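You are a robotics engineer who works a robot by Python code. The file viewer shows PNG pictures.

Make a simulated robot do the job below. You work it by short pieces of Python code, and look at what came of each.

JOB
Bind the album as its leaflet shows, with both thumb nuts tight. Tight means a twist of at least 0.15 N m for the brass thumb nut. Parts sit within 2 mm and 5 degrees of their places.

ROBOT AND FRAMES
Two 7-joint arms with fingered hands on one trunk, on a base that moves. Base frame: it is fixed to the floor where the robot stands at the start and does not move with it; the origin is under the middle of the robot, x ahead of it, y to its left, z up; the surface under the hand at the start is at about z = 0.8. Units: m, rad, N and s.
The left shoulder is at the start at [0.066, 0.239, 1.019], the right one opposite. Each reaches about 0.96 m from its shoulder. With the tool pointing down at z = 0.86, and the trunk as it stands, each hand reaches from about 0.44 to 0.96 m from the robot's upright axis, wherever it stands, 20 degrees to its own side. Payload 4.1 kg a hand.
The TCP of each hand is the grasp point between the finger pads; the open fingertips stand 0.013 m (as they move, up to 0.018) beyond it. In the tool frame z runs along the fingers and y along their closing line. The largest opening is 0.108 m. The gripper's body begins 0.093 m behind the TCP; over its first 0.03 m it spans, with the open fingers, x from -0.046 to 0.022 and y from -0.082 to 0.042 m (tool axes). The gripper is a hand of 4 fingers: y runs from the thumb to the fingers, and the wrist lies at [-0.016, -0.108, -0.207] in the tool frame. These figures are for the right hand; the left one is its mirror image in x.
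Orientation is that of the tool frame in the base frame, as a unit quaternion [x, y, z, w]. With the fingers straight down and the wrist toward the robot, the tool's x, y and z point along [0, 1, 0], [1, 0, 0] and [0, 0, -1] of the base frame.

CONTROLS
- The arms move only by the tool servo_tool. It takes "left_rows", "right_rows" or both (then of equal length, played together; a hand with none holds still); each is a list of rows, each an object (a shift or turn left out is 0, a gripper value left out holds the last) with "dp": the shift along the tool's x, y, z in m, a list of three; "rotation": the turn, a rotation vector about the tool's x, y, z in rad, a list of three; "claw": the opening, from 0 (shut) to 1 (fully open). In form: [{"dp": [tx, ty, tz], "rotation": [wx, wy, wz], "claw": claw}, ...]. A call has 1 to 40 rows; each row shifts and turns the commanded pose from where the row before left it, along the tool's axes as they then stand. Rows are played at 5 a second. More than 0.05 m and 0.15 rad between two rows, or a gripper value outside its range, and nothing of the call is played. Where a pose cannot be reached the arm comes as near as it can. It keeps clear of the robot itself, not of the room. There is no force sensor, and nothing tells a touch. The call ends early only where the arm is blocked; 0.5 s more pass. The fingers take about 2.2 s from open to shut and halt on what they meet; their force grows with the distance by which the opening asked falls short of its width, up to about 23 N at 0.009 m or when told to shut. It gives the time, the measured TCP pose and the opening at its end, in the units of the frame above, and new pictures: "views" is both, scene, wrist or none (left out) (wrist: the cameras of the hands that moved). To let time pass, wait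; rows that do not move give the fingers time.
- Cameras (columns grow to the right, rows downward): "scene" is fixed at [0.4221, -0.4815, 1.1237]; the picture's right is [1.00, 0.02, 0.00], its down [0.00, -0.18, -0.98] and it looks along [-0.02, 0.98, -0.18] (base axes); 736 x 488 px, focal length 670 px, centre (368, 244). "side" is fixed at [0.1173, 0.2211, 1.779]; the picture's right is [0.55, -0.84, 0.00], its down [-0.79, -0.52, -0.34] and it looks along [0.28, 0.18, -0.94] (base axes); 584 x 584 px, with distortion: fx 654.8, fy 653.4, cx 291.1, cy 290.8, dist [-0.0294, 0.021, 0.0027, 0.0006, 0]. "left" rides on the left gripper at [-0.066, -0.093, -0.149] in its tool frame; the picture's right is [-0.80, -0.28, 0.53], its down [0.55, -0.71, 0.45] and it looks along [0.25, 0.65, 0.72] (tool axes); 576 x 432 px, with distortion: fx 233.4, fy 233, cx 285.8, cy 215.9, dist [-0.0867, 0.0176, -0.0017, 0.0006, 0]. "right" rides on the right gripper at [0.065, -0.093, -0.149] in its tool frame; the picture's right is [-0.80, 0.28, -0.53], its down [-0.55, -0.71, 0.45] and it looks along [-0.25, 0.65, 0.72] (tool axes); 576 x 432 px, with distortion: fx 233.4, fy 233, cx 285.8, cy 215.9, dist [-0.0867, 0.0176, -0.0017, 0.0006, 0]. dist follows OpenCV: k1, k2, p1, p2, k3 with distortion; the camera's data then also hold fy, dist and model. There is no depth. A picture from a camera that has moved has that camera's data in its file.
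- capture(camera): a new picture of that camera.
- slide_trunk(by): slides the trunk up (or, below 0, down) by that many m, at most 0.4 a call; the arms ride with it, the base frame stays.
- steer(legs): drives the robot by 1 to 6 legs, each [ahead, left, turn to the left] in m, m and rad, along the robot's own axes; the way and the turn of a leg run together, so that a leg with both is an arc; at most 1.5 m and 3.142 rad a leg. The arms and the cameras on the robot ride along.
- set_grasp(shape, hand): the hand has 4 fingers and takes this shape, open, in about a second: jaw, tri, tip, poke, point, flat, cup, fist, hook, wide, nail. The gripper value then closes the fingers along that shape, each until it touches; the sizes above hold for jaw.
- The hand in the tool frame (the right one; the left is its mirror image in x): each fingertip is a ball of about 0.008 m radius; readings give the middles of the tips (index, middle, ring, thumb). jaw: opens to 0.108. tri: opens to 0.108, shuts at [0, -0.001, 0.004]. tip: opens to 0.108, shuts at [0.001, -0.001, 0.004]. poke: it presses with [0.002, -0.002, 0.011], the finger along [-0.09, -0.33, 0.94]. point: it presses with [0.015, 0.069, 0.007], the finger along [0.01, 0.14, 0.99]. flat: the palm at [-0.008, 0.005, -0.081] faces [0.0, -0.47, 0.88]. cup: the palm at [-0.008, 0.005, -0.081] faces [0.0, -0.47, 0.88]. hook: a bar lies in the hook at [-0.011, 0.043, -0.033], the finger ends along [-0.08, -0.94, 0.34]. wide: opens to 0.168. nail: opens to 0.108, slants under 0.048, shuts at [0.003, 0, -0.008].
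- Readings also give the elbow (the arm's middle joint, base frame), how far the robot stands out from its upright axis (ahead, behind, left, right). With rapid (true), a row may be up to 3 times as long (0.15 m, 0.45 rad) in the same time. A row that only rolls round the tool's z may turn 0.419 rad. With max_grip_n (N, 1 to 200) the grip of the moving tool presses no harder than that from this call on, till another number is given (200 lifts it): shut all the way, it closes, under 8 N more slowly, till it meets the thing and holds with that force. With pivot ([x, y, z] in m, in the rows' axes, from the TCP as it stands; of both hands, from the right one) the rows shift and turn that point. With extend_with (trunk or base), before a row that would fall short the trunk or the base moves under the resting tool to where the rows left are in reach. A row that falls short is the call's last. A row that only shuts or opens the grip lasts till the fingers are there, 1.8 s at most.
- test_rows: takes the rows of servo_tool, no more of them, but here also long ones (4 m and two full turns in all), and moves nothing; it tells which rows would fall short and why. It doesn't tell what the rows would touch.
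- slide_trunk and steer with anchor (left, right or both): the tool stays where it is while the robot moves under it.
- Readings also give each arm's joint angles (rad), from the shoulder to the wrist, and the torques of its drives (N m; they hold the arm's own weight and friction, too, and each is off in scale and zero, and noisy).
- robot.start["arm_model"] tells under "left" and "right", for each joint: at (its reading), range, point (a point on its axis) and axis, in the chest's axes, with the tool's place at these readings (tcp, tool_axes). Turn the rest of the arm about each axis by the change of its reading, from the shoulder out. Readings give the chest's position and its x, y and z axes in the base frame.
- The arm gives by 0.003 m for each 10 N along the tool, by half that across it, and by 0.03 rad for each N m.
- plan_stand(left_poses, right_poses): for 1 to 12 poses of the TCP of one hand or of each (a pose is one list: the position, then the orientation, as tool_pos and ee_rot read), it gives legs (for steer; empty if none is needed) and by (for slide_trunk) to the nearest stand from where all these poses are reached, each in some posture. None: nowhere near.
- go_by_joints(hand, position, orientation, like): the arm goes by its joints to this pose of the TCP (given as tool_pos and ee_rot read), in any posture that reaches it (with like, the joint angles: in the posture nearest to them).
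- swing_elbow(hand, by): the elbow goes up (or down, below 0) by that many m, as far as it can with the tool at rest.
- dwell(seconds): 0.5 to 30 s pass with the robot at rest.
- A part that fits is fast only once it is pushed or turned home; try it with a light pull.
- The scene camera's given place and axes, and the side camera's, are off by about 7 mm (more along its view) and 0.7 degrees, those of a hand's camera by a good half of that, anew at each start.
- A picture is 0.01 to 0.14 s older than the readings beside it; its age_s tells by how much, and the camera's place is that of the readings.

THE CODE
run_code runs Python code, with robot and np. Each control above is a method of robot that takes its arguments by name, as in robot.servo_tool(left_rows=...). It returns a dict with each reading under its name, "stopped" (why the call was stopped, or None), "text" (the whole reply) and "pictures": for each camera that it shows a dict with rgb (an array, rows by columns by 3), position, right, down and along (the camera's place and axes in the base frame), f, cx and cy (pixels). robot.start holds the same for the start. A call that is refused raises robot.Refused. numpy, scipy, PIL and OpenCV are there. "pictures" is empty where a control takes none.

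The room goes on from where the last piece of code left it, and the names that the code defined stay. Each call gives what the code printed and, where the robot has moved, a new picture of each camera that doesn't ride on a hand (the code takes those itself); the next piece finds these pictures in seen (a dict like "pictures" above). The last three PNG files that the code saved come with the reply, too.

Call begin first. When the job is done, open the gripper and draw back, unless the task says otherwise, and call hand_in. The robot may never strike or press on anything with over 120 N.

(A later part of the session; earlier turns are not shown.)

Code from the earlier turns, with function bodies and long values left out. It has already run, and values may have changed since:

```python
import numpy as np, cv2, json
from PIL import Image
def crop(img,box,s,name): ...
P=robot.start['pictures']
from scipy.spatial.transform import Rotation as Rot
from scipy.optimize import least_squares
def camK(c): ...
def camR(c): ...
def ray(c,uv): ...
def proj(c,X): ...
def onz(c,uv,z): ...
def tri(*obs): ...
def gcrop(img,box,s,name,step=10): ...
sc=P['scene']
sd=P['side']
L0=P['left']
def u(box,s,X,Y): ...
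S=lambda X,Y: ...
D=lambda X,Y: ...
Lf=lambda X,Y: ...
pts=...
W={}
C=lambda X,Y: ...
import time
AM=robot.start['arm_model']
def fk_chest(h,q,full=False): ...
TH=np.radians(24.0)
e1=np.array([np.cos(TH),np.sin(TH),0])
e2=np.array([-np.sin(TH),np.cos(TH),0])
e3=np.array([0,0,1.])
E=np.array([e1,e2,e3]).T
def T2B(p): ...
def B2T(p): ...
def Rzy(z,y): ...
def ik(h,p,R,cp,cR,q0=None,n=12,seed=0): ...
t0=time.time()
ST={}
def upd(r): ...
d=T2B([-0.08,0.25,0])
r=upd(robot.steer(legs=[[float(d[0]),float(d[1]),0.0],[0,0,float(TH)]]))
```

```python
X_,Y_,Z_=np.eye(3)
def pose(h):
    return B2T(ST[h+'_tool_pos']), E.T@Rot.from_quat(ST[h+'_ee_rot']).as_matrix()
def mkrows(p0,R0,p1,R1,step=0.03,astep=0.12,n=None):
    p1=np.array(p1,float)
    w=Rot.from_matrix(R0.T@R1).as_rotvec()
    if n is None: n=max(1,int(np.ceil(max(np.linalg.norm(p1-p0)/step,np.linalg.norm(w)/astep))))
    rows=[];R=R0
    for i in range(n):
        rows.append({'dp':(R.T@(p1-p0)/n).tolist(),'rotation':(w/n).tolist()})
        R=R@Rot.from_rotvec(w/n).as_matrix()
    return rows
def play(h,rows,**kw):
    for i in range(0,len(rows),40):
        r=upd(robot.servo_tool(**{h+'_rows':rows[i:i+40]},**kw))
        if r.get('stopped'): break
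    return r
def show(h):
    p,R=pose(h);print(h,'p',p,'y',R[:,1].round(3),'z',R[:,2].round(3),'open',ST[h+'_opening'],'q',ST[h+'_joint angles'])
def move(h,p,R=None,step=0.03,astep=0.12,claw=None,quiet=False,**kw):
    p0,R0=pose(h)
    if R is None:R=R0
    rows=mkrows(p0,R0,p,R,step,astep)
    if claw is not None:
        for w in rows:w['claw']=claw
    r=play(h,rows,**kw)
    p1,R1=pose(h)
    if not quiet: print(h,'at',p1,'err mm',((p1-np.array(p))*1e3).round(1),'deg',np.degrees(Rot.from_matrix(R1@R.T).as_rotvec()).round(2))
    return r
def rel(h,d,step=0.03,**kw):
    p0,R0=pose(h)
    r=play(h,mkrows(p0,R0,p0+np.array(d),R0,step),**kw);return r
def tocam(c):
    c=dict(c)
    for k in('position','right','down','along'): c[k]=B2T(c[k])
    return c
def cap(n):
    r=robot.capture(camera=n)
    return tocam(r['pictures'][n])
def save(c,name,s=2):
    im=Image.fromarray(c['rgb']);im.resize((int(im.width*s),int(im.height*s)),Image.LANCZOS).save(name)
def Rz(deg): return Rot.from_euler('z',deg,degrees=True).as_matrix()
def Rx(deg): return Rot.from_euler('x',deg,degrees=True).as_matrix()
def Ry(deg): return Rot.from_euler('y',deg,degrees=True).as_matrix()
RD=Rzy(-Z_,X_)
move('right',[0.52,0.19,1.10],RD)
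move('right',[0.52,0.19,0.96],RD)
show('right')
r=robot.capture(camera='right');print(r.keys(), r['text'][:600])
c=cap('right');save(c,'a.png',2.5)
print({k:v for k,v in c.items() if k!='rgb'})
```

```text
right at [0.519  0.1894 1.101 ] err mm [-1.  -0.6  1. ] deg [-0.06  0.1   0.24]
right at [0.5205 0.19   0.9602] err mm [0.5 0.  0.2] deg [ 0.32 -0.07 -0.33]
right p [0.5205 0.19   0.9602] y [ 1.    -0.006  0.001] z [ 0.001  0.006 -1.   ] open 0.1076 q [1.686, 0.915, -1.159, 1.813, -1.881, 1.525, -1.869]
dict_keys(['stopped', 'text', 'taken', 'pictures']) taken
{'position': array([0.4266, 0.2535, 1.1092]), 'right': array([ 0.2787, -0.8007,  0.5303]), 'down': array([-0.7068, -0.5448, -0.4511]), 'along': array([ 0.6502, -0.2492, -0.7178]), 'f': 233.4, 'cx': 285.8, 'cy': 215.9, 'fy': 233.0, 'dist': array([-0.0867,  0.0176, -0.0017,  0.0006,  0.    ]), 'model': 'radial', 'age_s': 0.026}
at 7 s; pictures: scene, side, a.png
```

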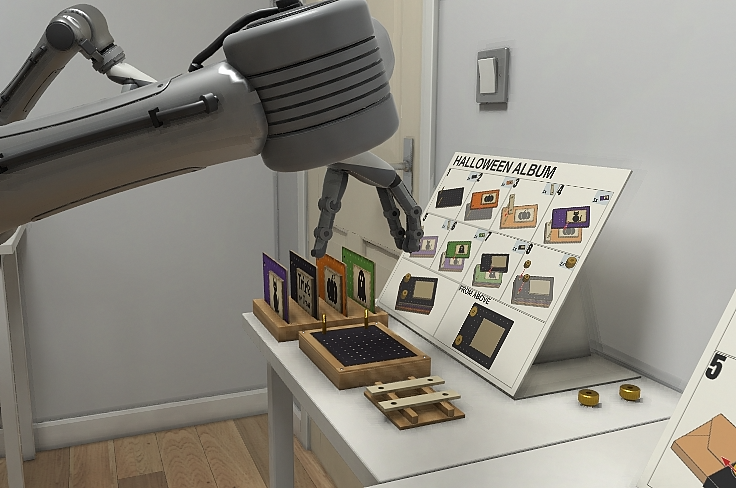

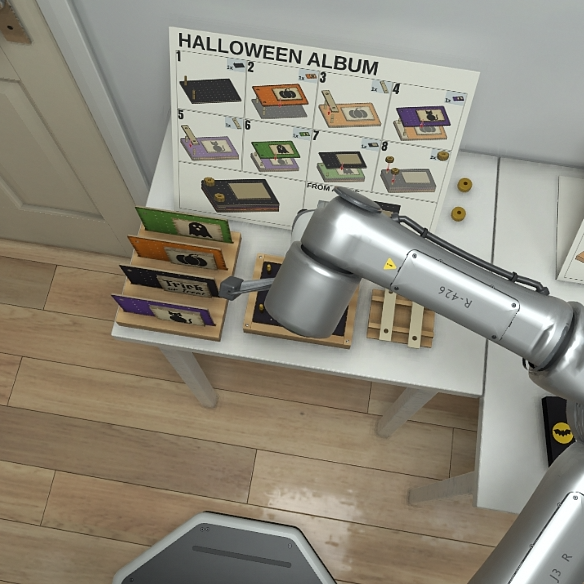

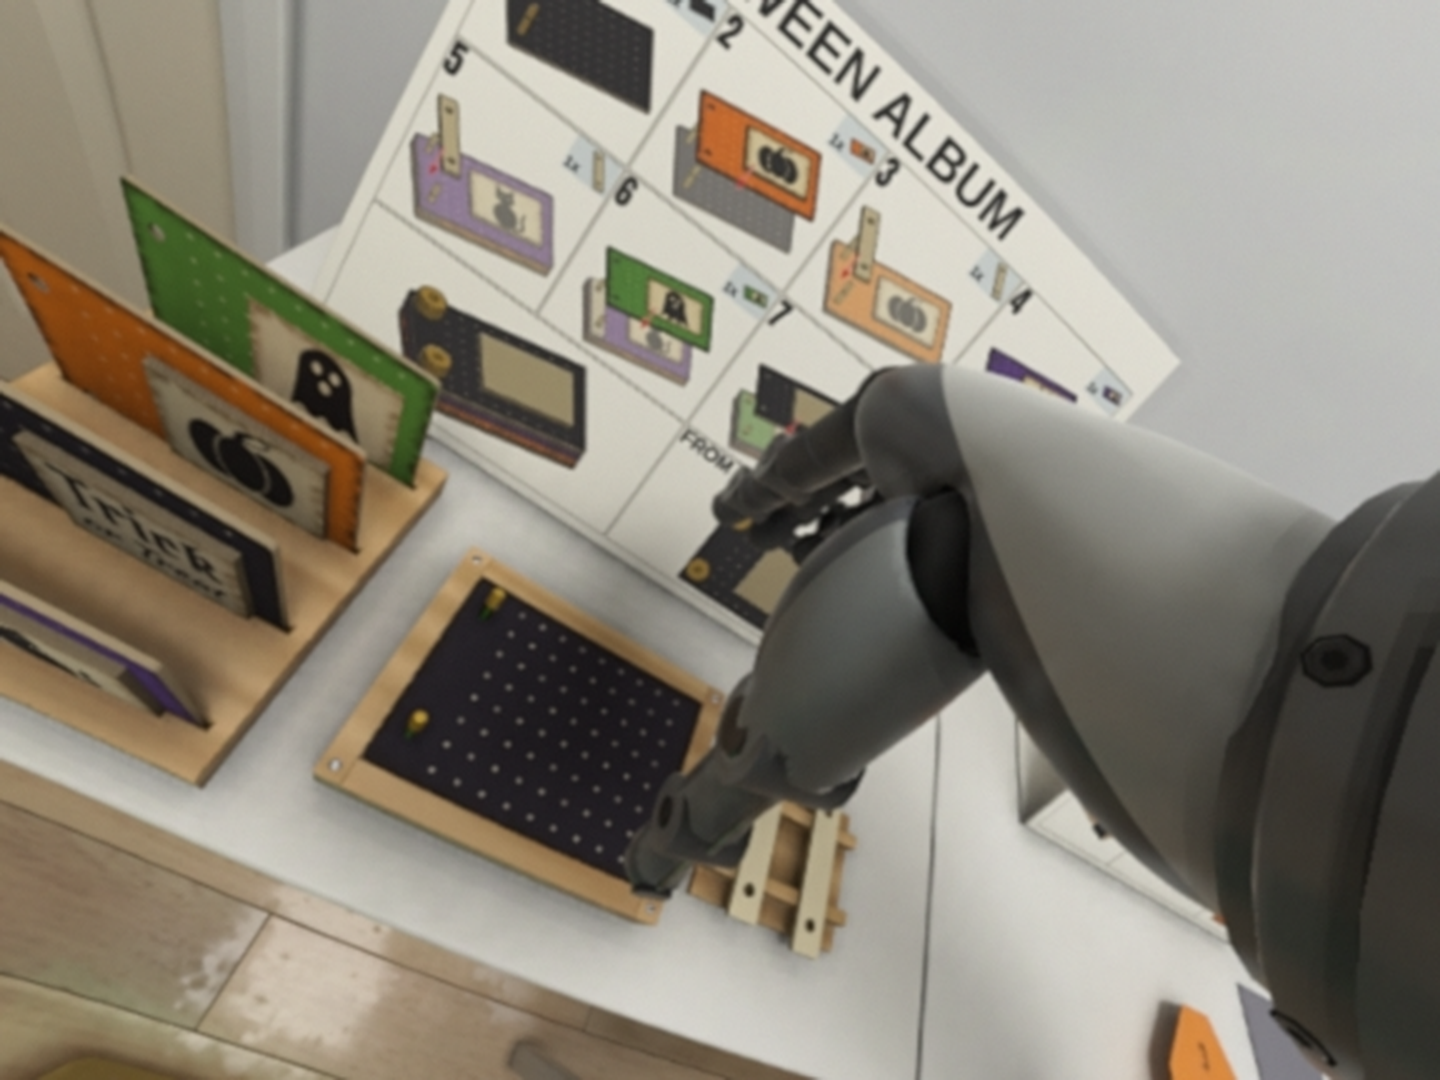

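```python
CAL=[]
def grab(h,lst):
    c=cap(h);c['tool']=pose(h);c['hand']=h;lst.append(c);return c
grab('right',CAL)
poses=[([0.52,0.19,0.90],RD),([0.52,0.14,0.90],Rz(0)@RD),([0.52,0.15,0.92],Rz(35)@RD),([0.50,0.15,0.93],Rz(70)@RD),([0.53,0.13,0.93],Rz(90)@RD),
([0.55,0.19,0.96],Rz(20)@RD),([0.53,0.19,0.95],Rz(-30)@RD),([0.53,0.17,0.95],Rz(-55)@RD),([0.55,0.16,0.94],Ry(-18)@RD),([0.52,0.15,0.94],Ry(15)@RD),([0.53,0.15,0.93],Rx(-18)@RD),([0.52,0.17,0.96],Rx(12)@RD),([0.52,0.19,0.93],RD)]
for p,R in poses:
    r=move('right',p,R)
    if r['stopped']:break
    robot.dwell(seconds=0.5); upd(robot.dwell(seconds=0.5))
    grab('right',CAL)
def mosaic(cs,name,nc=4,s=0.75):
    ims=[c['rgb'] for c in cs]
    while len(ims)%nc: ims.append(ims[0]*0)
    M=np.vstack([np.hstack(ims[i:i+nc]) for i in range(0,len(ims),nc)])
    Image.fromarray(M).resize((int(M.shape[1]*s),int(M.shape[0]*s)),Image.LANCZOS).save(name)
mosaic(CAL,'a.png')
for c in CAL:
    p,R=c['tool'];print(R.T@(c['position']-p),Rot.from_matrix(R.T@camR(c)).as_rotvec())
```

```text
right at [0.5216 0.1868 0.9018] err mm [ 1.6 -3.2  1.8] deg [0.03 0.16 0.34]
right at [0.5183 0.1418 0.8993] err mm [-1.7  1.8 -0.7] deg [ 0.15 -0.45 -0.17]
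right at [0.5187 0.1504 0.9176] err mm [-1.3  0.4 -2.4] deg [ 0.09 -0.07 -0.07]
right at [0.5098 0.151  0.9248] err mm [ 9.8  1.  -5.2] deg [ -0.17   0.19 -20.1 ]
right at [0.5114 0.1519 0.9252] err mm [-18.6  21.9  -4.8] deg [ -0.29   0.3  -40.1 ]
right at [0.5502 0.1897 0.9578] err mm [ 0.2 -0.3 -2.2] deg [ 0.16 -0.01  0.31]
right at [0.5277 0.1888 0.9496] err mm [-2.3 -1.2 -0.4] deg [ 0.07 -0.22 -0.32]
right at [0.532  0.1704 0.9521] err mm [2.  0.4 2.1] deg [-0.01  0.11 -0.18]
right at [0.5487 0.1602 0.9396] err mm [-1.3  0.2 -0.4] deg [-0.2  -0.09  0.1 ]
right at [0.5206 0.1499 0.9401] err mm [ 0.6 -0.1  0.1] deg [ 0.11 -0.16  0.18]
right at [0.5292 0.1487 0.9294] err mm [-0.8 -1.3 -0.6] deg [ 0.03 -0.01 -0.03]
right at [0.52   0.1704 0.9594] err mm [-0.   0.4 -0.6] deg [-0.15  0.3  -0.01]
right at [0.5196 0.1903 0.9312] err mm [-0.4  0.3  1.2] deg [ 0.28 -0.23 -0.17]
[ 0.0638 -0.0941 -0.1488] [-0.6002  0.8408  2.4638]
[ 0.0646 -0.0939 -0.1467] [-0.5973  0.8437  2.4679]
[ 0.0639 -0.0929 -0.1487] [-0.598   0.8394  2.4681]
[ 0.0649 -0.0928 -0.1482] [-0.5961  0.8372  2.4692]
[ 0.0645 -0.0951 -0.1477] [-0.5967  0.8397  2.4641]
[ 0.0644 -0.0952 -0.1477] [-0.5966  0.8397  2.4641]
[ 0.0645 -0.0935 -0.1486] [-0.5968  0.8413  2.4664]
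[ 0.0651 -0.0918 -0.151 ] [-0.5943  0.8361  2.4676]
[ 0.0648 -0.0926 -0.1468] [-0.5998  0.8378  2.4686]
[ 0.0633 -0.0922 -0.1494] [-0.5977  0.84    2.4659]
[ 0.0638 -0.0931 -0.1475] [-0.5971  0.839   2.4668]
[ 0.0638 -0.0941 -0.1477] [-0.5939  0.838   2.4662]
[ 0.0636 -0.0924 -0.1482] [-0.5988  0.8413  2.4649]
[ 0.0623 -0.0926 -0.1473] [-0.5958  0.8413  2.4664]
at 38 s; pictures: scene, side, a.png
```

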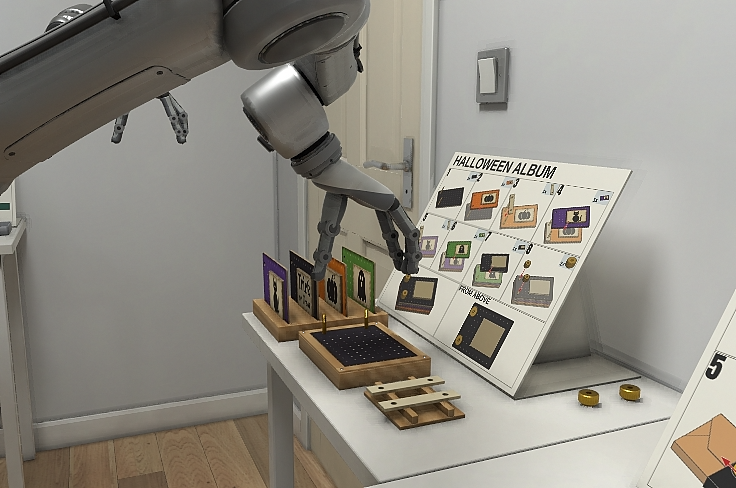

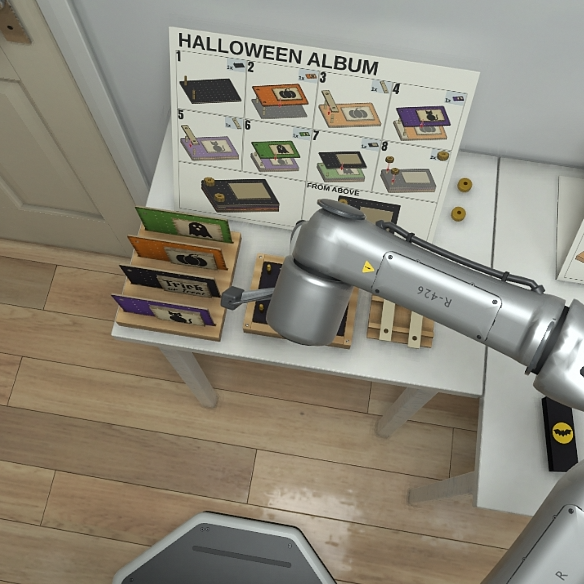

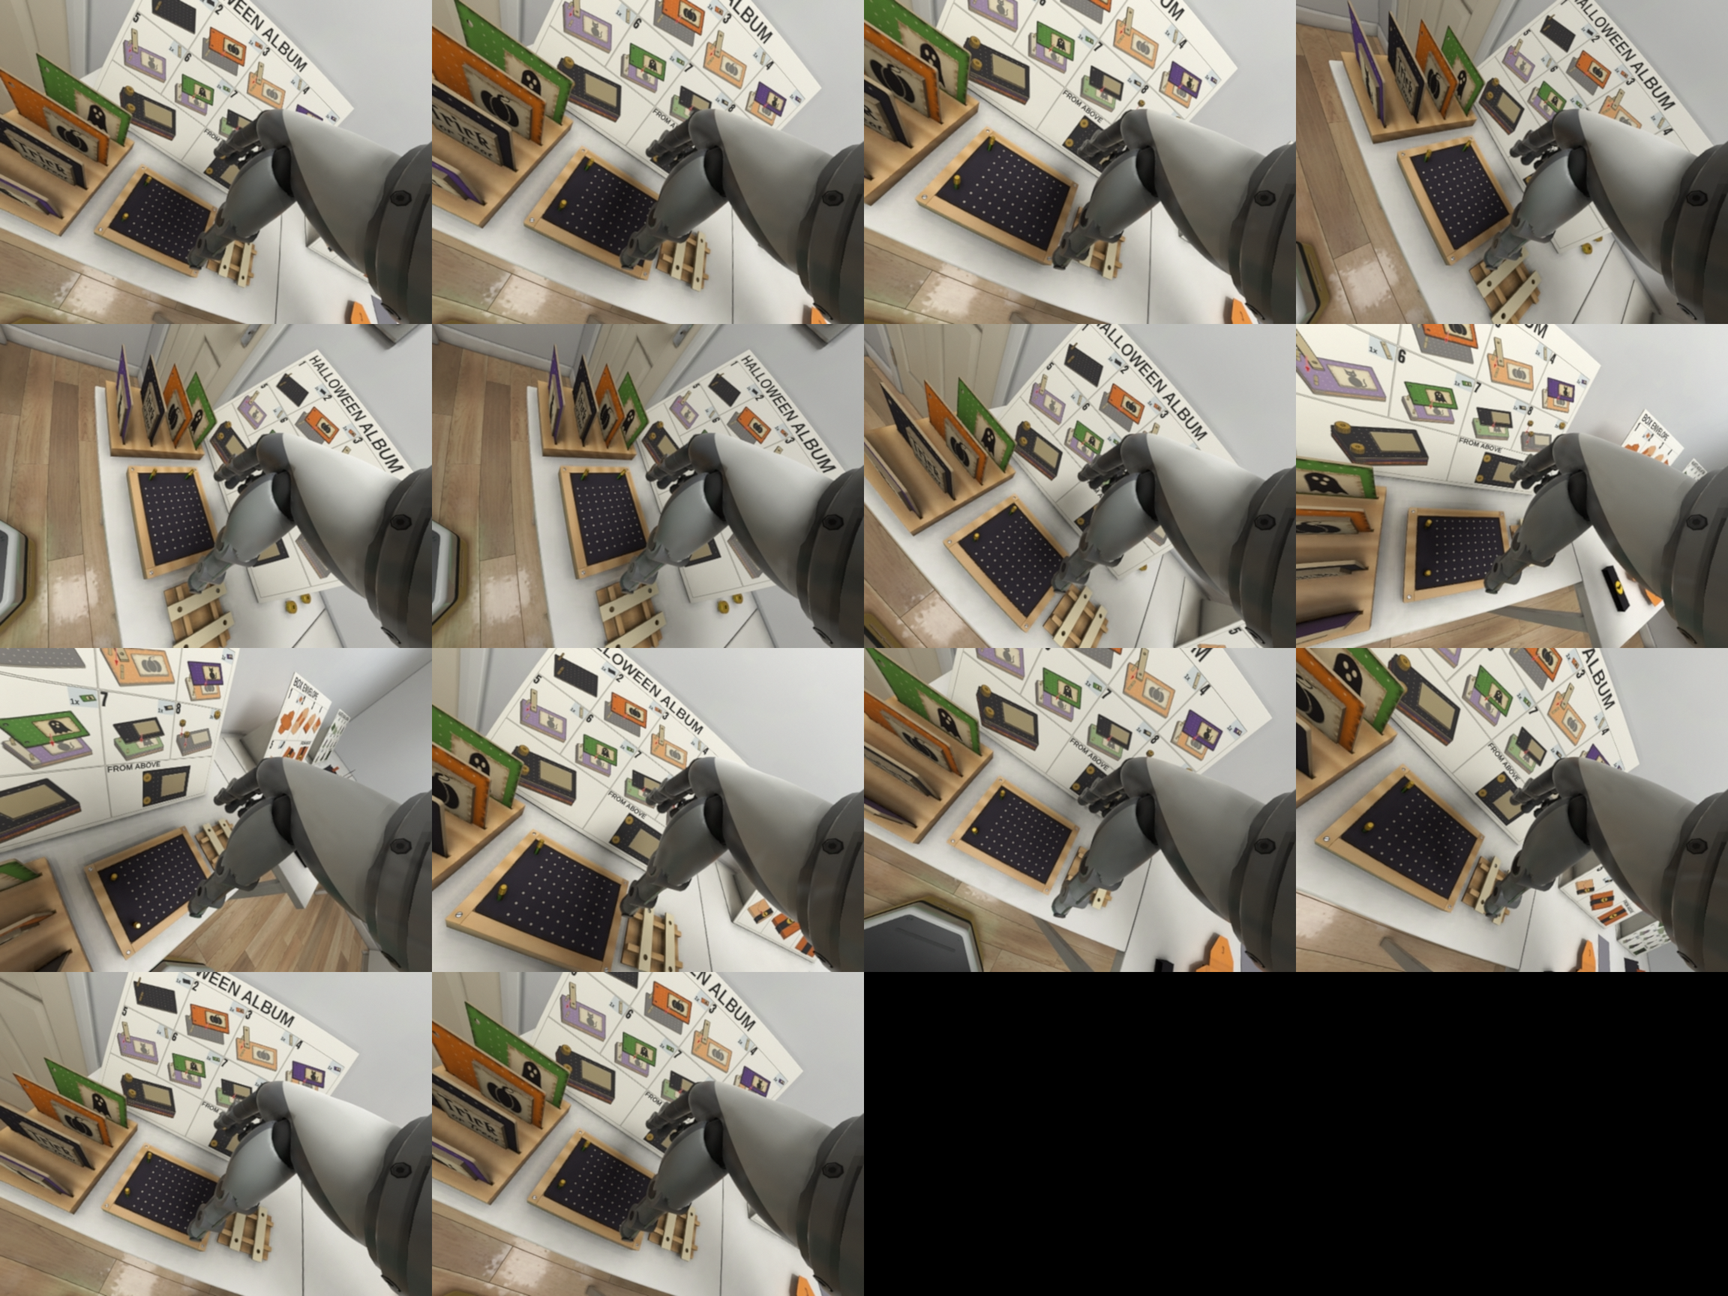

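```python
sdT=tocam(P['side']);scT=tocam(P['scene'])
# dot grid guess from side picture
g00=onz(sdT,D(993,377),0.8275);g80=onz(sdT,D(1330,429),0.8275);g07=onz(sdT,D(942,657),0.8275);g87=onz(sdT,D(1287,711),0.8275)
print(g00,g80,g07,g87)
def blobs(c,thr=12,s1=0.9,s2=3):
    g=c['rgb'].astype(np.float32).mean(2)
    d=cv2.GaussianBlur(g,(0,0),s1)-cv2.GaussianBlur(g,(0,0),s2)
    m=(d==cv2.dilate(d,np.ones((5,5))))&(d>thr)
    ys,xs=np.nonzero(m);out=[]
    bg=cv2.medianBlur(c['rgb'].mean(2).astype(np.uint8),9)
    for x,y in zip(xs,ys):
        if 2<x<g.shape[1]-3 and 2<y<g.shape[0]-3 and bg[y,x]<75:
            dx=(d[y,x+1]-d[y,x-1])/2/(2*d[y,x]-d[y,x+1]-d[y,x-1]);dy=(d[y+1,x]-d[y-1,x])/2/(2*d[y,x]-d[y+1,x]-d[y-1,x])
            out.append((x+dx,y+dy))
    return np.array(out)
IJ=np.array([(i,j) for i in range(9) for j in range(8)],float)
G0=g00+np.outer(IJ[:,0],(g80-g00+g87-g07)/16)+np.outer(IJ[:,1],(g07-g00+g87-g80)/14)
from scipy.spatial import cKDTree
def match(c,G,rng=9,thr=6):
    b=blobs(c,thr);t=cKDTree(b);pr=proj(c,G);best=(-1,)
    for dx in np.arange(-rng,rng+.1,1):
        for dy in np.arange(-rng,rng+.1,1):
            d,i=t.query(pr+[dx,dy]);s=np.maximum(0,1-d/2.5).sum()
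            if s>best[0]:best=(s,dx,dy)
    d,i=t.query(pr+best[1:]);ok=d<2.0
    return np.nonzero(ok)[0],b[i[ok]],best
for c in CAL+[sdT]:
    idx,uv,best=match(c,G0);c['m']=(idx,uv);print(len(idx),np.round(best,1))
```

```text
[0.5669 0.232  0.8275] [0.5666 0.1354 0.8275] [0.4824 0.232  0.8275] [0.4823 0.1358 0.8275]
72 [56.6 -5.  -1. ]
65 [48.3 -6.   0. ]
72 [54.6 -6.  -1. ]
72 [56.5 -6.  -3. ]
72 [53. -6. -4.]
72 [53.3 -6.  -3. ]
72 [59.1 -5.  -2. ]
69 [54.1 -4.   0. ]
71 [51.1 -3.   1. ]
67 [47.7 -6.   0. ]
72 [56.6 -5.  -2. ]
69 [48.5 -8.  -1. ]
69 [59.5 -4.  -1. ]
69 [58.7 -5.  -1. ]
72 [66.3  0.   0. ]
at 38 s; pictures: none, as the robot has not moved
```

```python
def Gpts(g):
    x,y,z,yaw,pitch=g
    loc=np.c_[-(IJ[:,1]-3.5)*pitch,-(IJ[:,0]-4)*pitch,0*IJ[:,0]]
    return loc@Rz(yaw).T+[x,y,z]
def setpose(c,p,R):
    c=dict(c);c['position']=np.array(p);c['right'],c['down'],c['along']=R.T;return c
def corr(c,d):
    R=camR(c);return setpose(c,c['position']+R@d[:3],R@Rot.from_rotvec(d[3:6]).as_matrix())
MNT={'right':(np.mean([c['tool'][1].T@(c['position']-c['tool'][0]) for c in CAL],0),Rot.from_matrix([c['tool'][1].T@camR(c) for c in CAL]).mean().as_matrix())}
print(MNT)
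def fromtool(c):
    p,R=c['tool'];t,M=MNT[c['hand']];return setpose(c,p+R@t,R@M)
for mode in('cam','tool'):
    cs=[c if mode=='cam' else fromtool(c) for c in CAL]
    def f(x):
        G=Gpts(x[:5]);return np.concatenate([(proj(corr(c,x[5:11]),G[c['m'][0]])-c['m'][1]).ravel() for c in cs])
    r=least_squares(f,np.r_[0.5246,0.1838,0.8275,0,0.012,np.zeros(6)],loss='soft_l1',x_scale=1e-3)
    print(mode,r.x,np.sqrt(np.mean(r.fun**2)));G=Gpts(r.x[:5])
    if mode=='cam':xcam=r.x
    for c in cs:
        c2=corr(c,r.x[5:11])
        rr=least_squares(lambda d:(proj(corr(c2,d),G[c['m'][0]])-c['m'][1]).ravel(),np.zeros(6),loss='soft_l1',f_scale=.3,x_scale=1e-3)
        print((proj(c2,G[c['m'][0]])-c['m'][1]).mean(0).round(2),(camR(c2)@rr.x[:3]*1e3).round(1),np.degrees(camR(c2)@rr.x[3:]).round(2),np.sqrt(np.mean(rr.fun**2)).round(2))
```

```text
{'right': (array([ 0.0641, -0.0933, -0.1482]), array([[-0.7978, -0.5495, -0.2481],
       [ 0.284 , -0.7055,  0.6493],
       [-0.5319,  0.4476,  0.7189]]))}
cam [ 0.522   0.1863  0.8231 -0.2716  0.012  -0.0001  0.0008  0.0018 -0.0134  0.0079  0.0099] 0.3452007667220993
[-0.02 -0.44] [-0.6 -0.8 -1.4] [ 0.15 -0.28  0.04] 0.09
[-0.08 -0.47] [ 0.3 -0.3  0.1] [ 0.12 -0.02  0.03] 0.1
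[-0.69  0.24] [-0.2 -0.1 -0.5] [0.11 0.02 0.04] 0.06
[ 0.39 -0.01] [-0.3 -0.8  0.4] [ 0.08 -0.12  0.08] 0.08
[0.1  0.07] [-0.8 -0.1 -1.1] [ 0.08 -0.24 -0.11] 0.08
[ 0.13 -0.  ] [-0.8  0.  -1.1] [ 0.08 -0.24 -0.11] 0.08
[-0.02  0.16] [-0.4 -0.3  0.2] [ 0.06 -0.05 -0.03] 0.06
[0.15 0.05] [-1.1  0.1 -1.5] [-0.14 -0.22  0.07] 0.07
[ 0.33 -0.37] [-0.  -0.8  1.1] [ 0.13 -0.03  0.06] 0.06
[-0.08  0.62] [ 0.2  0.7 -1.3] [-0.28  0.05 -0.  ] 0.04
[0.02 0.23] [-1.1 -1.4  0.5] [ 0.26 -0.15  0.04] 0.07
[ 0.65 -0.3 ] [ 0.7 -0.2  1. ] [0.   0.11 0.02] 0.05
[-0.41  0.34] [-1.9  0.3 -0.2] [ 0.01 -0.25 -0.03] 0.13
[-0.56 -0.14] [-0.8  0.5  0.1] [ 0.02 -0.11  0.08] 0.12
tool [ 0.5216  0.1873  0.824   0.3982  0.0119 -0.003  -0.0004  0.0045 -0.0153  0.0093 -0.0056] 0.4629534426877627
[0.54 0.15] [-3.  -4.5 -1.1] [ 0.67 -0.64  0.22] 0.09
[-0.74  0.12] [-1.9 -3.1 -0.8] [ 0.88 -0.45  0.06] 0.1
[ 0.1  -0.36] [-0.9 -3.   0.6] [ 0.79 -0.25  0.07] 0.06
[ 0.17 -1.02] [ 1.1 -2.6  0.8] [0.76 0.18 0.1 ] 0.08
[-0.18  0.37] [ 0.5 -3.5 -1.4] [0.69 0.07 0.14] 0.08
[-0.16  0.38] [ 0.5 -3.5 -1.4] [0.69 0.06 0.14] 0.08
[-0.98 -0.29] [-1.2 -3.2  0.4] [ 0.83 -0.12  0.1 ] 0.06
[-0.1  -0.58] [-3.  -1.9  1.1] [ 0.45 -0.66  0.21] 0.07
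[-0.18  0.65] [-3.6 -1.2 -0.4] [ 0.29 -0.64  0.02] 0.06
[ 0.6 -0. ] [-1.  -3.1 -0. ] [ 0.5  -0.24  0.35] 0.04
[0.21 0.22] [-2.  -4.1 -0.1] [ 0.75 -0.39 -0.01] 0.07
[-0.34  0.08] [-1.8 -2.8  1.7] [ 0.75 -0.19  0.31] 0.05
[ 0.27 -0.17] [-2.  -3.4 -1.3] [ 0.6  -0.5   0.06] 0.13
[0.62 0.21] [-1.7 -4.6 -0.6] [ 0.75 -0.43  0.22] 0.12
at 38 s; pictures: none, as the robot has not moved
```

```python
MNT['right']=(np.array([0.0646,-0.0932,-0.1487]),MNT['right'][1])
def pnp(c,G,idx,uv,prior=True):
    def f(d):
        e=(proj(corr(c,d),G[idx])-uv).ravel()/0.1
        return np.r_[e,d[:3]/0.003,d[3:]/0.01]
    rr=least_squares(f,np.zeros(6),loss='soft_l1',f_scale=2,x_scale=1e-3);return corr(c,rr.x),rr
use=[c for i,c in enumerate(CAL) if i!=5]
def fBA(x):
    G=Gpts(np.r_[x[:4],0.012]);out=[x[4:7]/0.004,x[7:10]/0.012]
    for k,c in enumerate(use):
        d=x[10+6*k:16+6*k];ct=corr(c,d)   # true nominal-mount pose
        out.append((proj(corr(ct,x[4:10]),G[c['m'][0]])-c['m'][1]).ravel()/0.12)
        t,M=MNT['right'];Rt=camR(ct)@M.T;pt=ct['position']-Rt@t
        R0=camR(c)@M.T;p0=c['position']-R0@t
        out+= [(pt-p0)/0.0006,Rot.from_matrix(Rt@R0.T).as_rotvec()/0.002,(pt-c['tool'][0])/0.0007,Rot.from_matrix(Rt@c['tool'][1].T).as_rotvec()/0.0025]
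    return np.concatenate(out)
r=least_squares(fBA,np.r_[xcam[:4],xcam[5:],np.zeros(6*len(use))],loss='soft_l1',f_scale=2,x_scale=1e-3)
cov=np.linalg.inv(r.jac.T@r.jac)
print(r.x[:10],np.sqrt(np.diag(cov))[:10])
HE={'right':r.x[4:10].copy()};GX=np.r_[r.x[:4],0.012];G=Gpts(GX)
CC=[pnp(corr(c,HE['right']),G,*c['m'])[0] for c in CAL]
def tiles(items,name,half=20,s=8,nc=5):
    from PIL import ImageDraw
    ims=[]
    for c,ctr,marks in items:
        x0,y0=int(round(ctr[0]))-half,int(round(ctr[1]))-half
        im=Image.fromarray(c['rgb']).crop((x0,y0,x0+2*half,y0+2*half)).resize((2*half*s,2*half*s),Image.BICUBIC)
        d=ImageDraw.Draw(im)
        for m in marks:
            X,Y=(m[0]-x0+.5)*s,(m[1]-y0+.5)*s;d.ellipse([X-1,Y-1,X+1,Y+1],fill=(255,0,0))
        d.text((2,2),f'{x0},{y0}',fill=(0,255,255));ims.append(np.array(im))
    while len(ims)%nc: ims.append(ims[0]*0)
    Image.fromarray(np.vstack([np.hstack(ims[i:i+nc]) for i in range(0,len(ims),nc)])).save(name)
def circ(p,r,n=16,R=np.eye(3)): 
    a=np.arange(n)*2*np.pi/n;return np.array(p)+np.c_[r*np.cos(a),r*np.sin(a),0*a]@R.T
def gl(x,y,z): return Rz(GX[3])@np.array([x,y,z])+GX[:3]
def postmarks(x,y=0.0645,h=0.03,r=0.0025): return np.vstack([circ(gl(x,y,0),r,12),circ(gl(x,y,h-r),r,12),gl(x,y,h)])
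it=[]
for x in(-0.032,0.032):
    for k in(1,2,3,4,8,9,10,11,7,6):
        c=CC[k];it.append((c,proj(c,gl(x,0.0645,0.015))[0],proj(c,postmarks(x))))
tiles(it,'a.png',half=18,s=9)
```

```text
[ 0.5218  0.1867  0.823   0.3325 -0.0001  0.0025  0.0026 -0.0063  0.0035  0.0027] [0.0003 0.0003 0.0009 0.1922 0.0006 0.0006 0.0007 0.0019 0.0016 0.0024]
at 38 s; pictures: a.png
```

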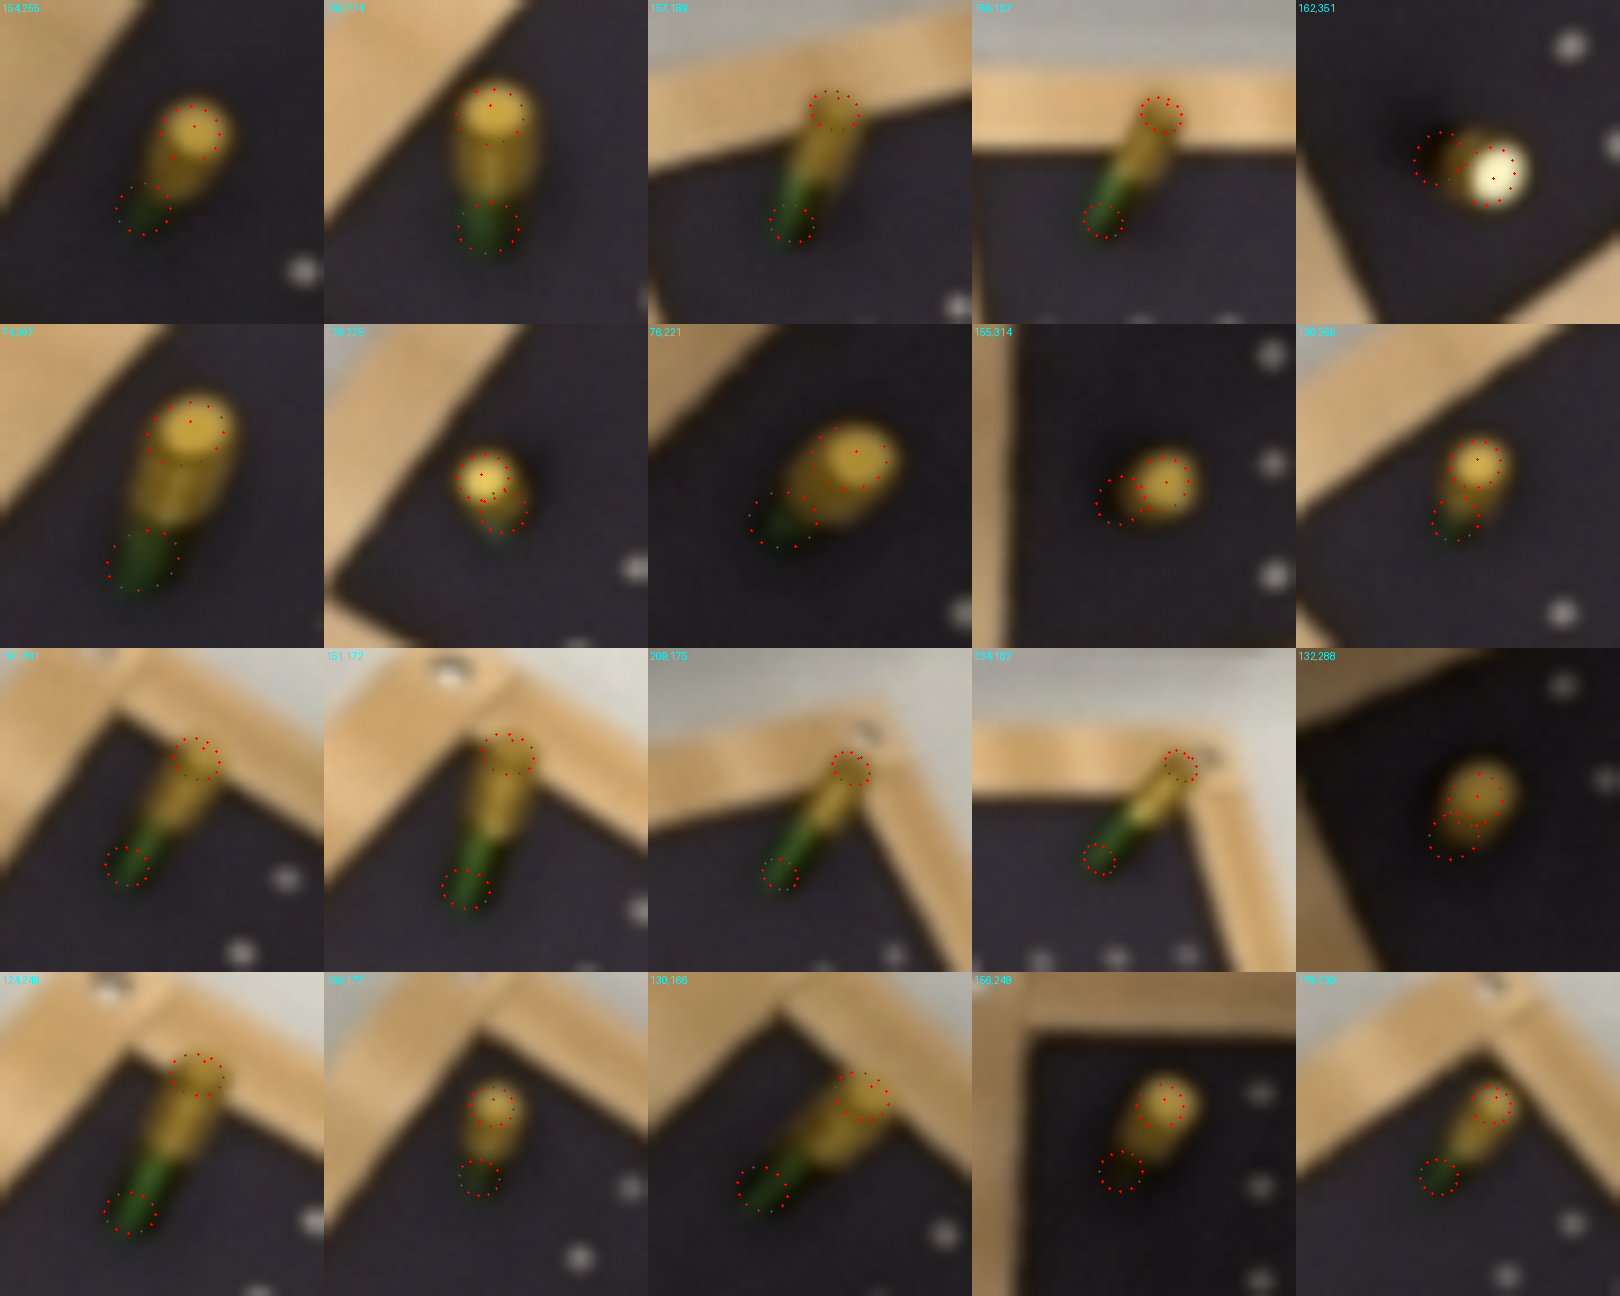

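```python
def tp(x0,y0,X,Y,s=9,w=324): return (x0+(X%w)/s-.5,y0+(Y%w)/s-.5)
ig=lambda X:(np.array(X)-GX[:3])@Rz(GX[3])
X,e=tri(*[(CC[k],tp(*a)) for k,a in [(1,(154,255,197,131)),(2,(106,224,495,110)),(8,(162,351,1499,173)),(9,(74,307,196,428)),(10,(189,226,486,477)),(11,(76,221,858,456)),(7,(155,314,1166,483)),(6,(159,266,1480,465))]]);print(X,ig(X),e)
X,e=tri(*[(CC[k],tp(*a)) for k,a in [(8,(132,288,1482,793)),(10,(199,177,496,1104)),(7,(156,249,1168,1101)),(6,(179,230,1494,1103)),(9,(124,246,199,1075)),(11,(130,166,866,1095))]]);print(X,ig(X),e)
# orthorectified view helper
def ortho(c,ctr,ax,ay,w,h,res=0.0002):
    xs=(np.arange(int(w/res))+.5)*res-w/2;ys=(np.arange(int(h/res))+.5)*res-h/2
    XX,YY=np.meshgrid(xs,ys);Pp=np.array(ctr)+XX[...,None]*np.array(ax)+YY[...,None]*np.array(ay)
    Y=(Pp-c['position'])@camR(c);K,d=camK(c);x=Y[...,0]/Y[...,2];y=Y[...,1]/Y[...,2];r2=x*x+y*y
    k=1+d[0]*r2+d[1]*r2*r2
    xd=x*k+2*d[2]*x*y+d[3]*(r2+2*x*x);yd=y*k+d[2]*(r2+2*y*y)+2*d[3]*x*y
    return cv2.remap(c['rgb'],(K[0,0]*xd+K[0,2]).astype(np.float32),(K[1,1]*yd+K[1,2]).astype(np.float32),cv2.INTER_CUBIC)
def ticks(img,res,step=0.01,x0=0,y0=0,sx=1,sy=1):
    from PIL import ImageDraw
    im=Image.fromarray(img);d=ImageDraw.Draw(im);H,Wd=img.shape[:2]
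    for k in range(-30,31):
        X=Wd/2+k*step/res;Y=H/2+k*step/res
        if 0<=X<Wd: d.line([(X,0),(X,6)],fill=(255,0,0));d.text((X+1,6),f'{(x0+sx*k*step)*1e3:.0f}',fill=(255,0,0))
        if 0<=Y<H: d.line([(0,Y),(6,Y)],fill=(255,0,0));d.text((7,Y-5),f'{(y0+sy*k*step)*1e3:.0f}',fill=(255,0,0))
    return np.array(im)
Rg=Rz(GX[3])
Image.fromarray(np.hstack([ticks(ortho(CC[k],GX[:3],-Rg[:,1],-Rg[:,0],0.18,0.14),0.0002,sx=-1,sy=-1) for k in(2,10)])).save('a.png')
gcrop(CC[4]['rgb'],(80,10,260,200),6,'b.png')
gcrop(CC[0]['rgb'],(0,50,200,330),5,'c.png')
```

```text
[0.4939 0.2421 0.8608] [-0.0276  0.0556  0.0378] [0.0109, 0.0091, 0.0097, 0.0103, 0.0457, 0.0109, 0.0111, 0.0162]
[0.5586 0.2462 0.8479] [0.0371 0.0593 0.0248] [0.0059, 0.0288, 0.0051, 0.0064, 0.0061, 0.0056]
at 38 s; pictures: a.png, b.png, c.png
```

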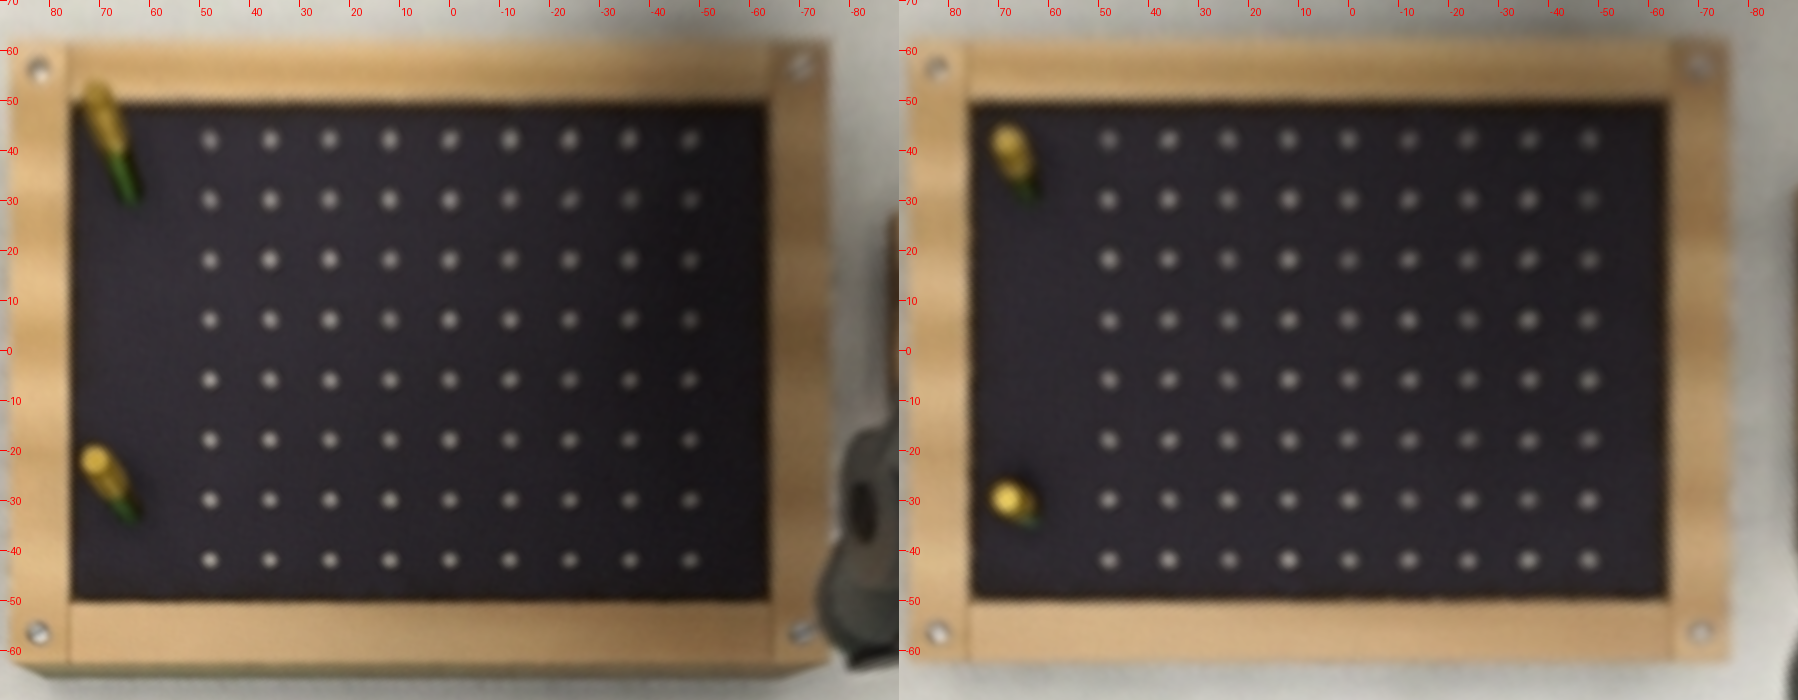

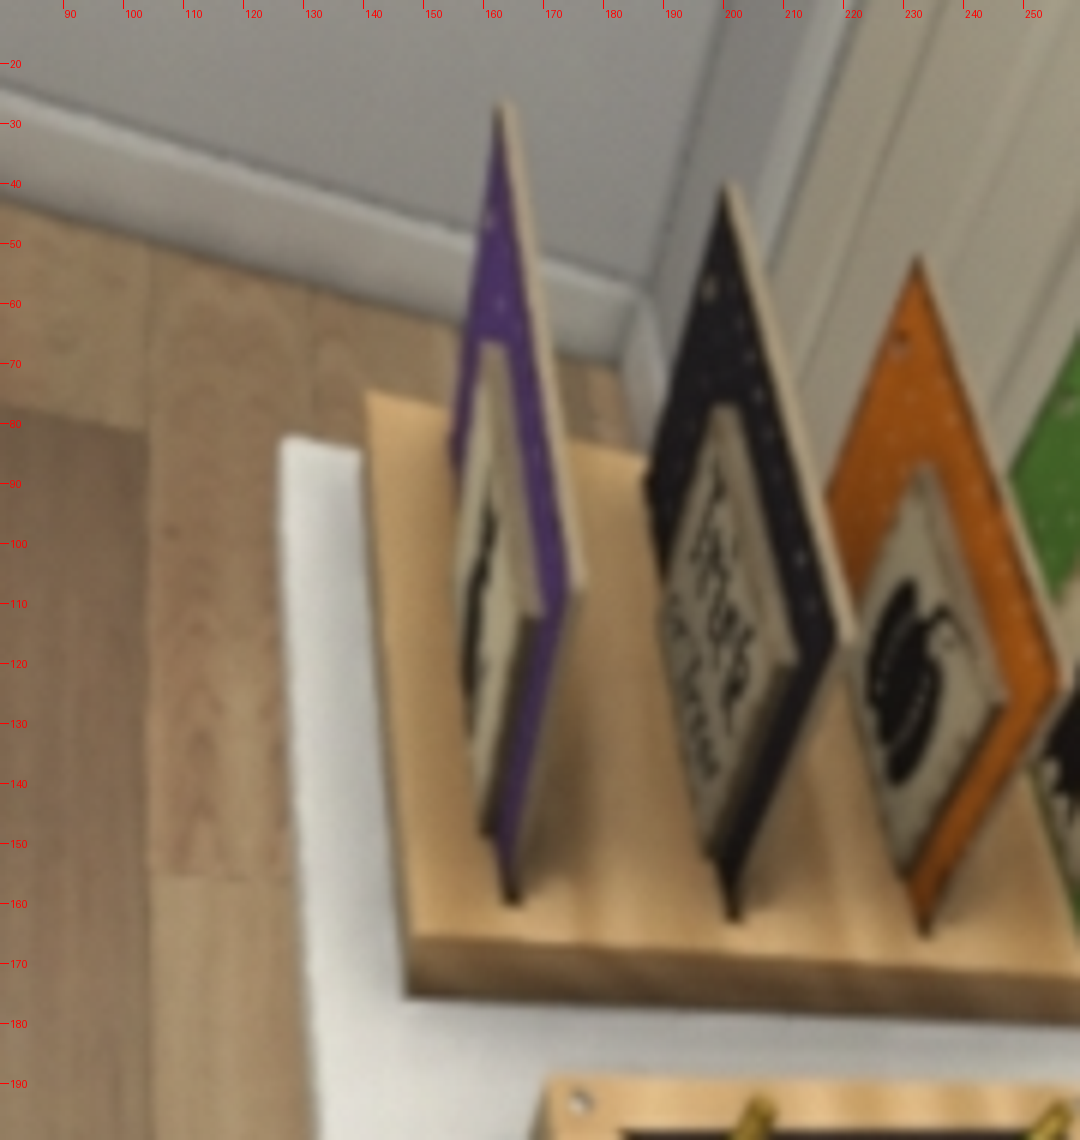

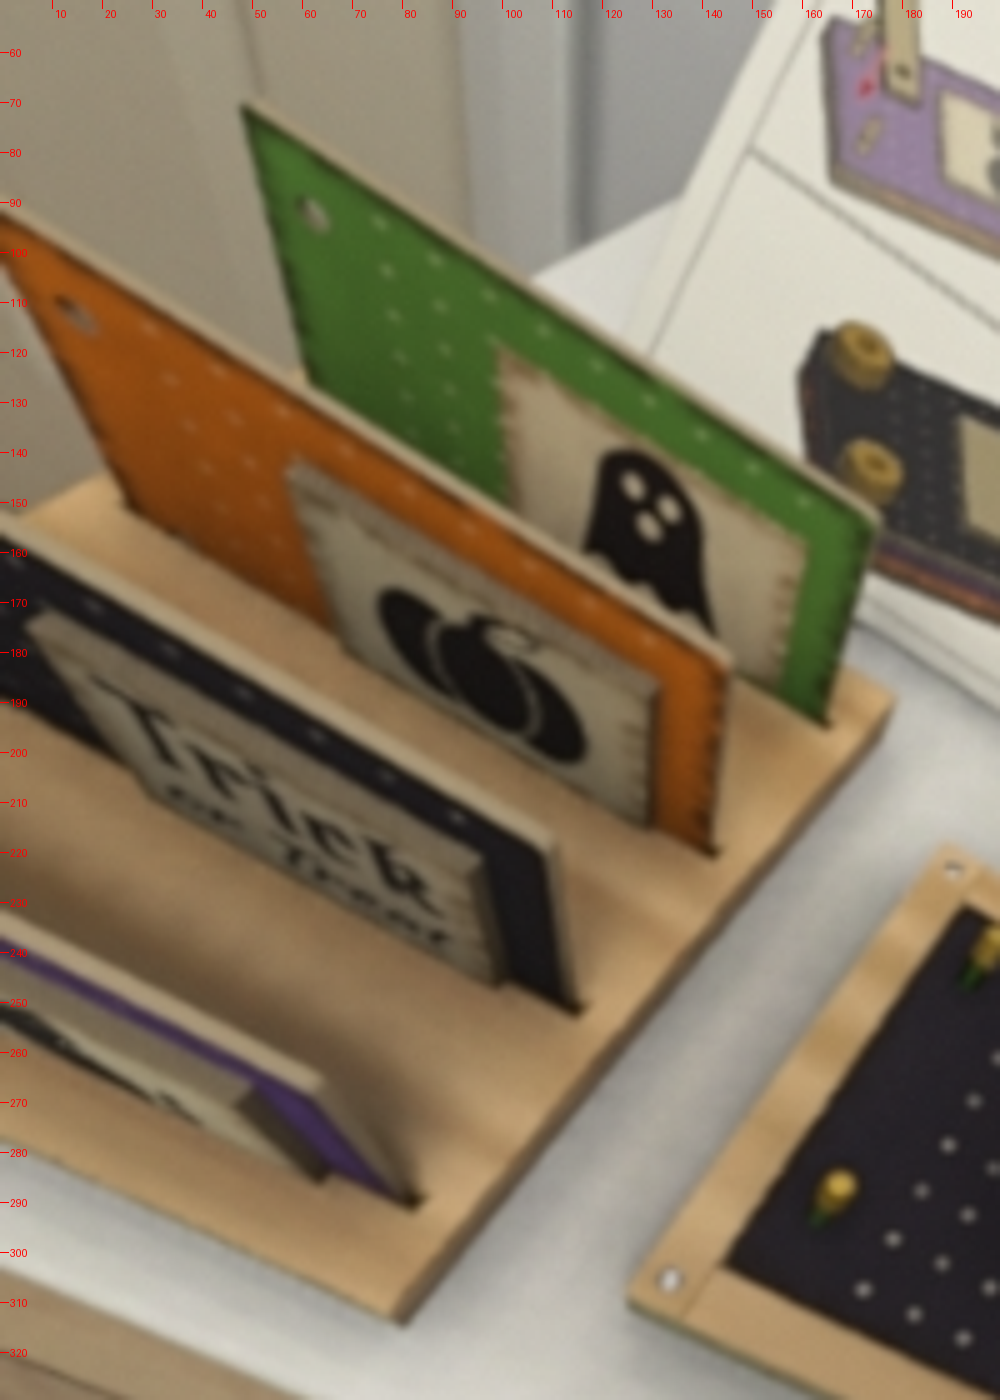

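```python
def org(k,x): 
    ctr=proj(CC[k],gl(x,0.0645,0.015))[0];return int(round(ctr[0]))-18,int(round(ctr[1]))-18
X,e=tri(*[(CC[k],tp(*org(k,-0.032),*a)) for k,a in [(1,(197,131)),(2,(495,110)),(8,(1499,173)),(9,(196,428)),(10,(486,477)),(11,(858,456)),(7,(1166,483)),(6,(1480,465))]]);print(X,ig(X),e)
X,e=tri(*[(CC[k],tp(*org(k,0.032),*a)) for k,a in [(8,(1482,793)),(10,(496,1104)),(7,(1168,1101)),(6,(1494,1103)),(9,(199,1075)),(11,(866,1095))]]);print(X,ig(X),e)
B4=lambda X,Y:u((80,10),6,X,Y);B0=lambda X,Y:u((0,50),5,X,Y)
for nm,a,b in [('purTR',B4(576,585),B0(316,1082)),('blkTR',B4(846,635),B0(546,838)),('orTR',B4(1063,680),B0(724,662)),('purBR',B4(513,903),B0(417,1205)),('blkBR',B4(735,921),B0(580,1013)),('orBR',B4(925,935),B0(716,855)),('rackNR',B4(414,935),B0(397,1312)),('rackNRbot',B4(406,997),B0(403,1326)),('purPlq',B4(524,614),B0(234,1105)),('blkPlq',B4(780,660),B0(468,875))]:
    print(nm,tri((CC[4],a),(CC[0],b)))
# correct fixed cameras with jig points
jig={'screwNL':gl(-0.0565,0.082,0.0005),'screwFL':gl(0.0565,0.082,0.0005),'screwFR':gl(0.0565,-0.0703,0.0005),'screwNR':gl(-0.0565,-0.0703,0.0005),'postN':gl(-0.032,0.064,0.030),'postF':gl(0.032,0.064,0.030)}
for k in jig: print(k,jig[k],jig[k]-B2T(W[k]),proj(scT,jig[k])[0]-pts[k][0],proj(sdT,jig[k])[0]-pts[k][1])
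```

```text
[0.4895 0.2505 0.8522] [-0.032   0.0641  0.0292] [0.0001, 0.0001, 0.0003, 0.0001, 0.0, 0.0001, 0.0003, 0.0001]
[0.5537 0.251  0.851 ] [0.0322 0.0641 0.028 ] [0.0004, 0.0002, 0.0004, 0.0003, 0.0004, 0.0002]
purTR (array([0.4553, 0.3176, 0.9026]), [0.0002, 0.0002])
blkTR (array([0.5014, 0.3189, 0.9028]), [0.0001, 0.0001])
orTR (array([0.5462, 0.3191, 0.9031]), [0.0, 0.0])
purBR (array([0.4567, 0.3149, 0.8232]), [0.0004, 0.0004])
blkBR (array([0.5024, 0.3153, 0.8229]), [0.0003, 0.0003])
orBR (array([0.5481, 0.3156, 0.8234]), [0.0, 0.0])
rackNR (array([0.4388, 0.3056, 0.8225]), [0.0006, 0.0006])
rackNRbot (array([0.4389, 0.3075, 0.7989]), [0.0001, 0.0001])
purPlq (array([0.4508, 0.3294, 0.8844]), [0.0003, 0.0003])
blkPlq (array([0.4962, 0.3295, 0.8848]), [0.0003, 0.0003])
screwNL [0.4648 0.2683 0.8235] [-0.0003  0.0013 -0.006 ] [0.8522 3.4302] [-1.0647  2.3724]
screwFL [0.5778 0.269  0.8235] [-0.0009  0.0022 -0.0054] [-0.1579  2.8228] [-1.7321  2.5279]
screwFR [0.5787 0.1167 0.8235] [ 0.      0.0031 -0.0041] [0.2789 1.7291] [-2.763   1.7369]
screwNR [0.4657 0.116  0.8235] [ 0.0006  0.002  -0.0044] [1.4163 2.3443] [-1.9631  1.401 ]
postN [0.4894 0.2505 0.853 ] [-0.0006  0.0023 -0.005 ] [0.2389 2.6898] [-1.8937  2.2251]
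postF [0.5534 0.2508 0.853 ] [-0.0006  0.0026 -0.0047] [-0.0052  2.3169] [-2.1274  2.2469]
at 38 s; pictures: none, as the robot has not moved
```

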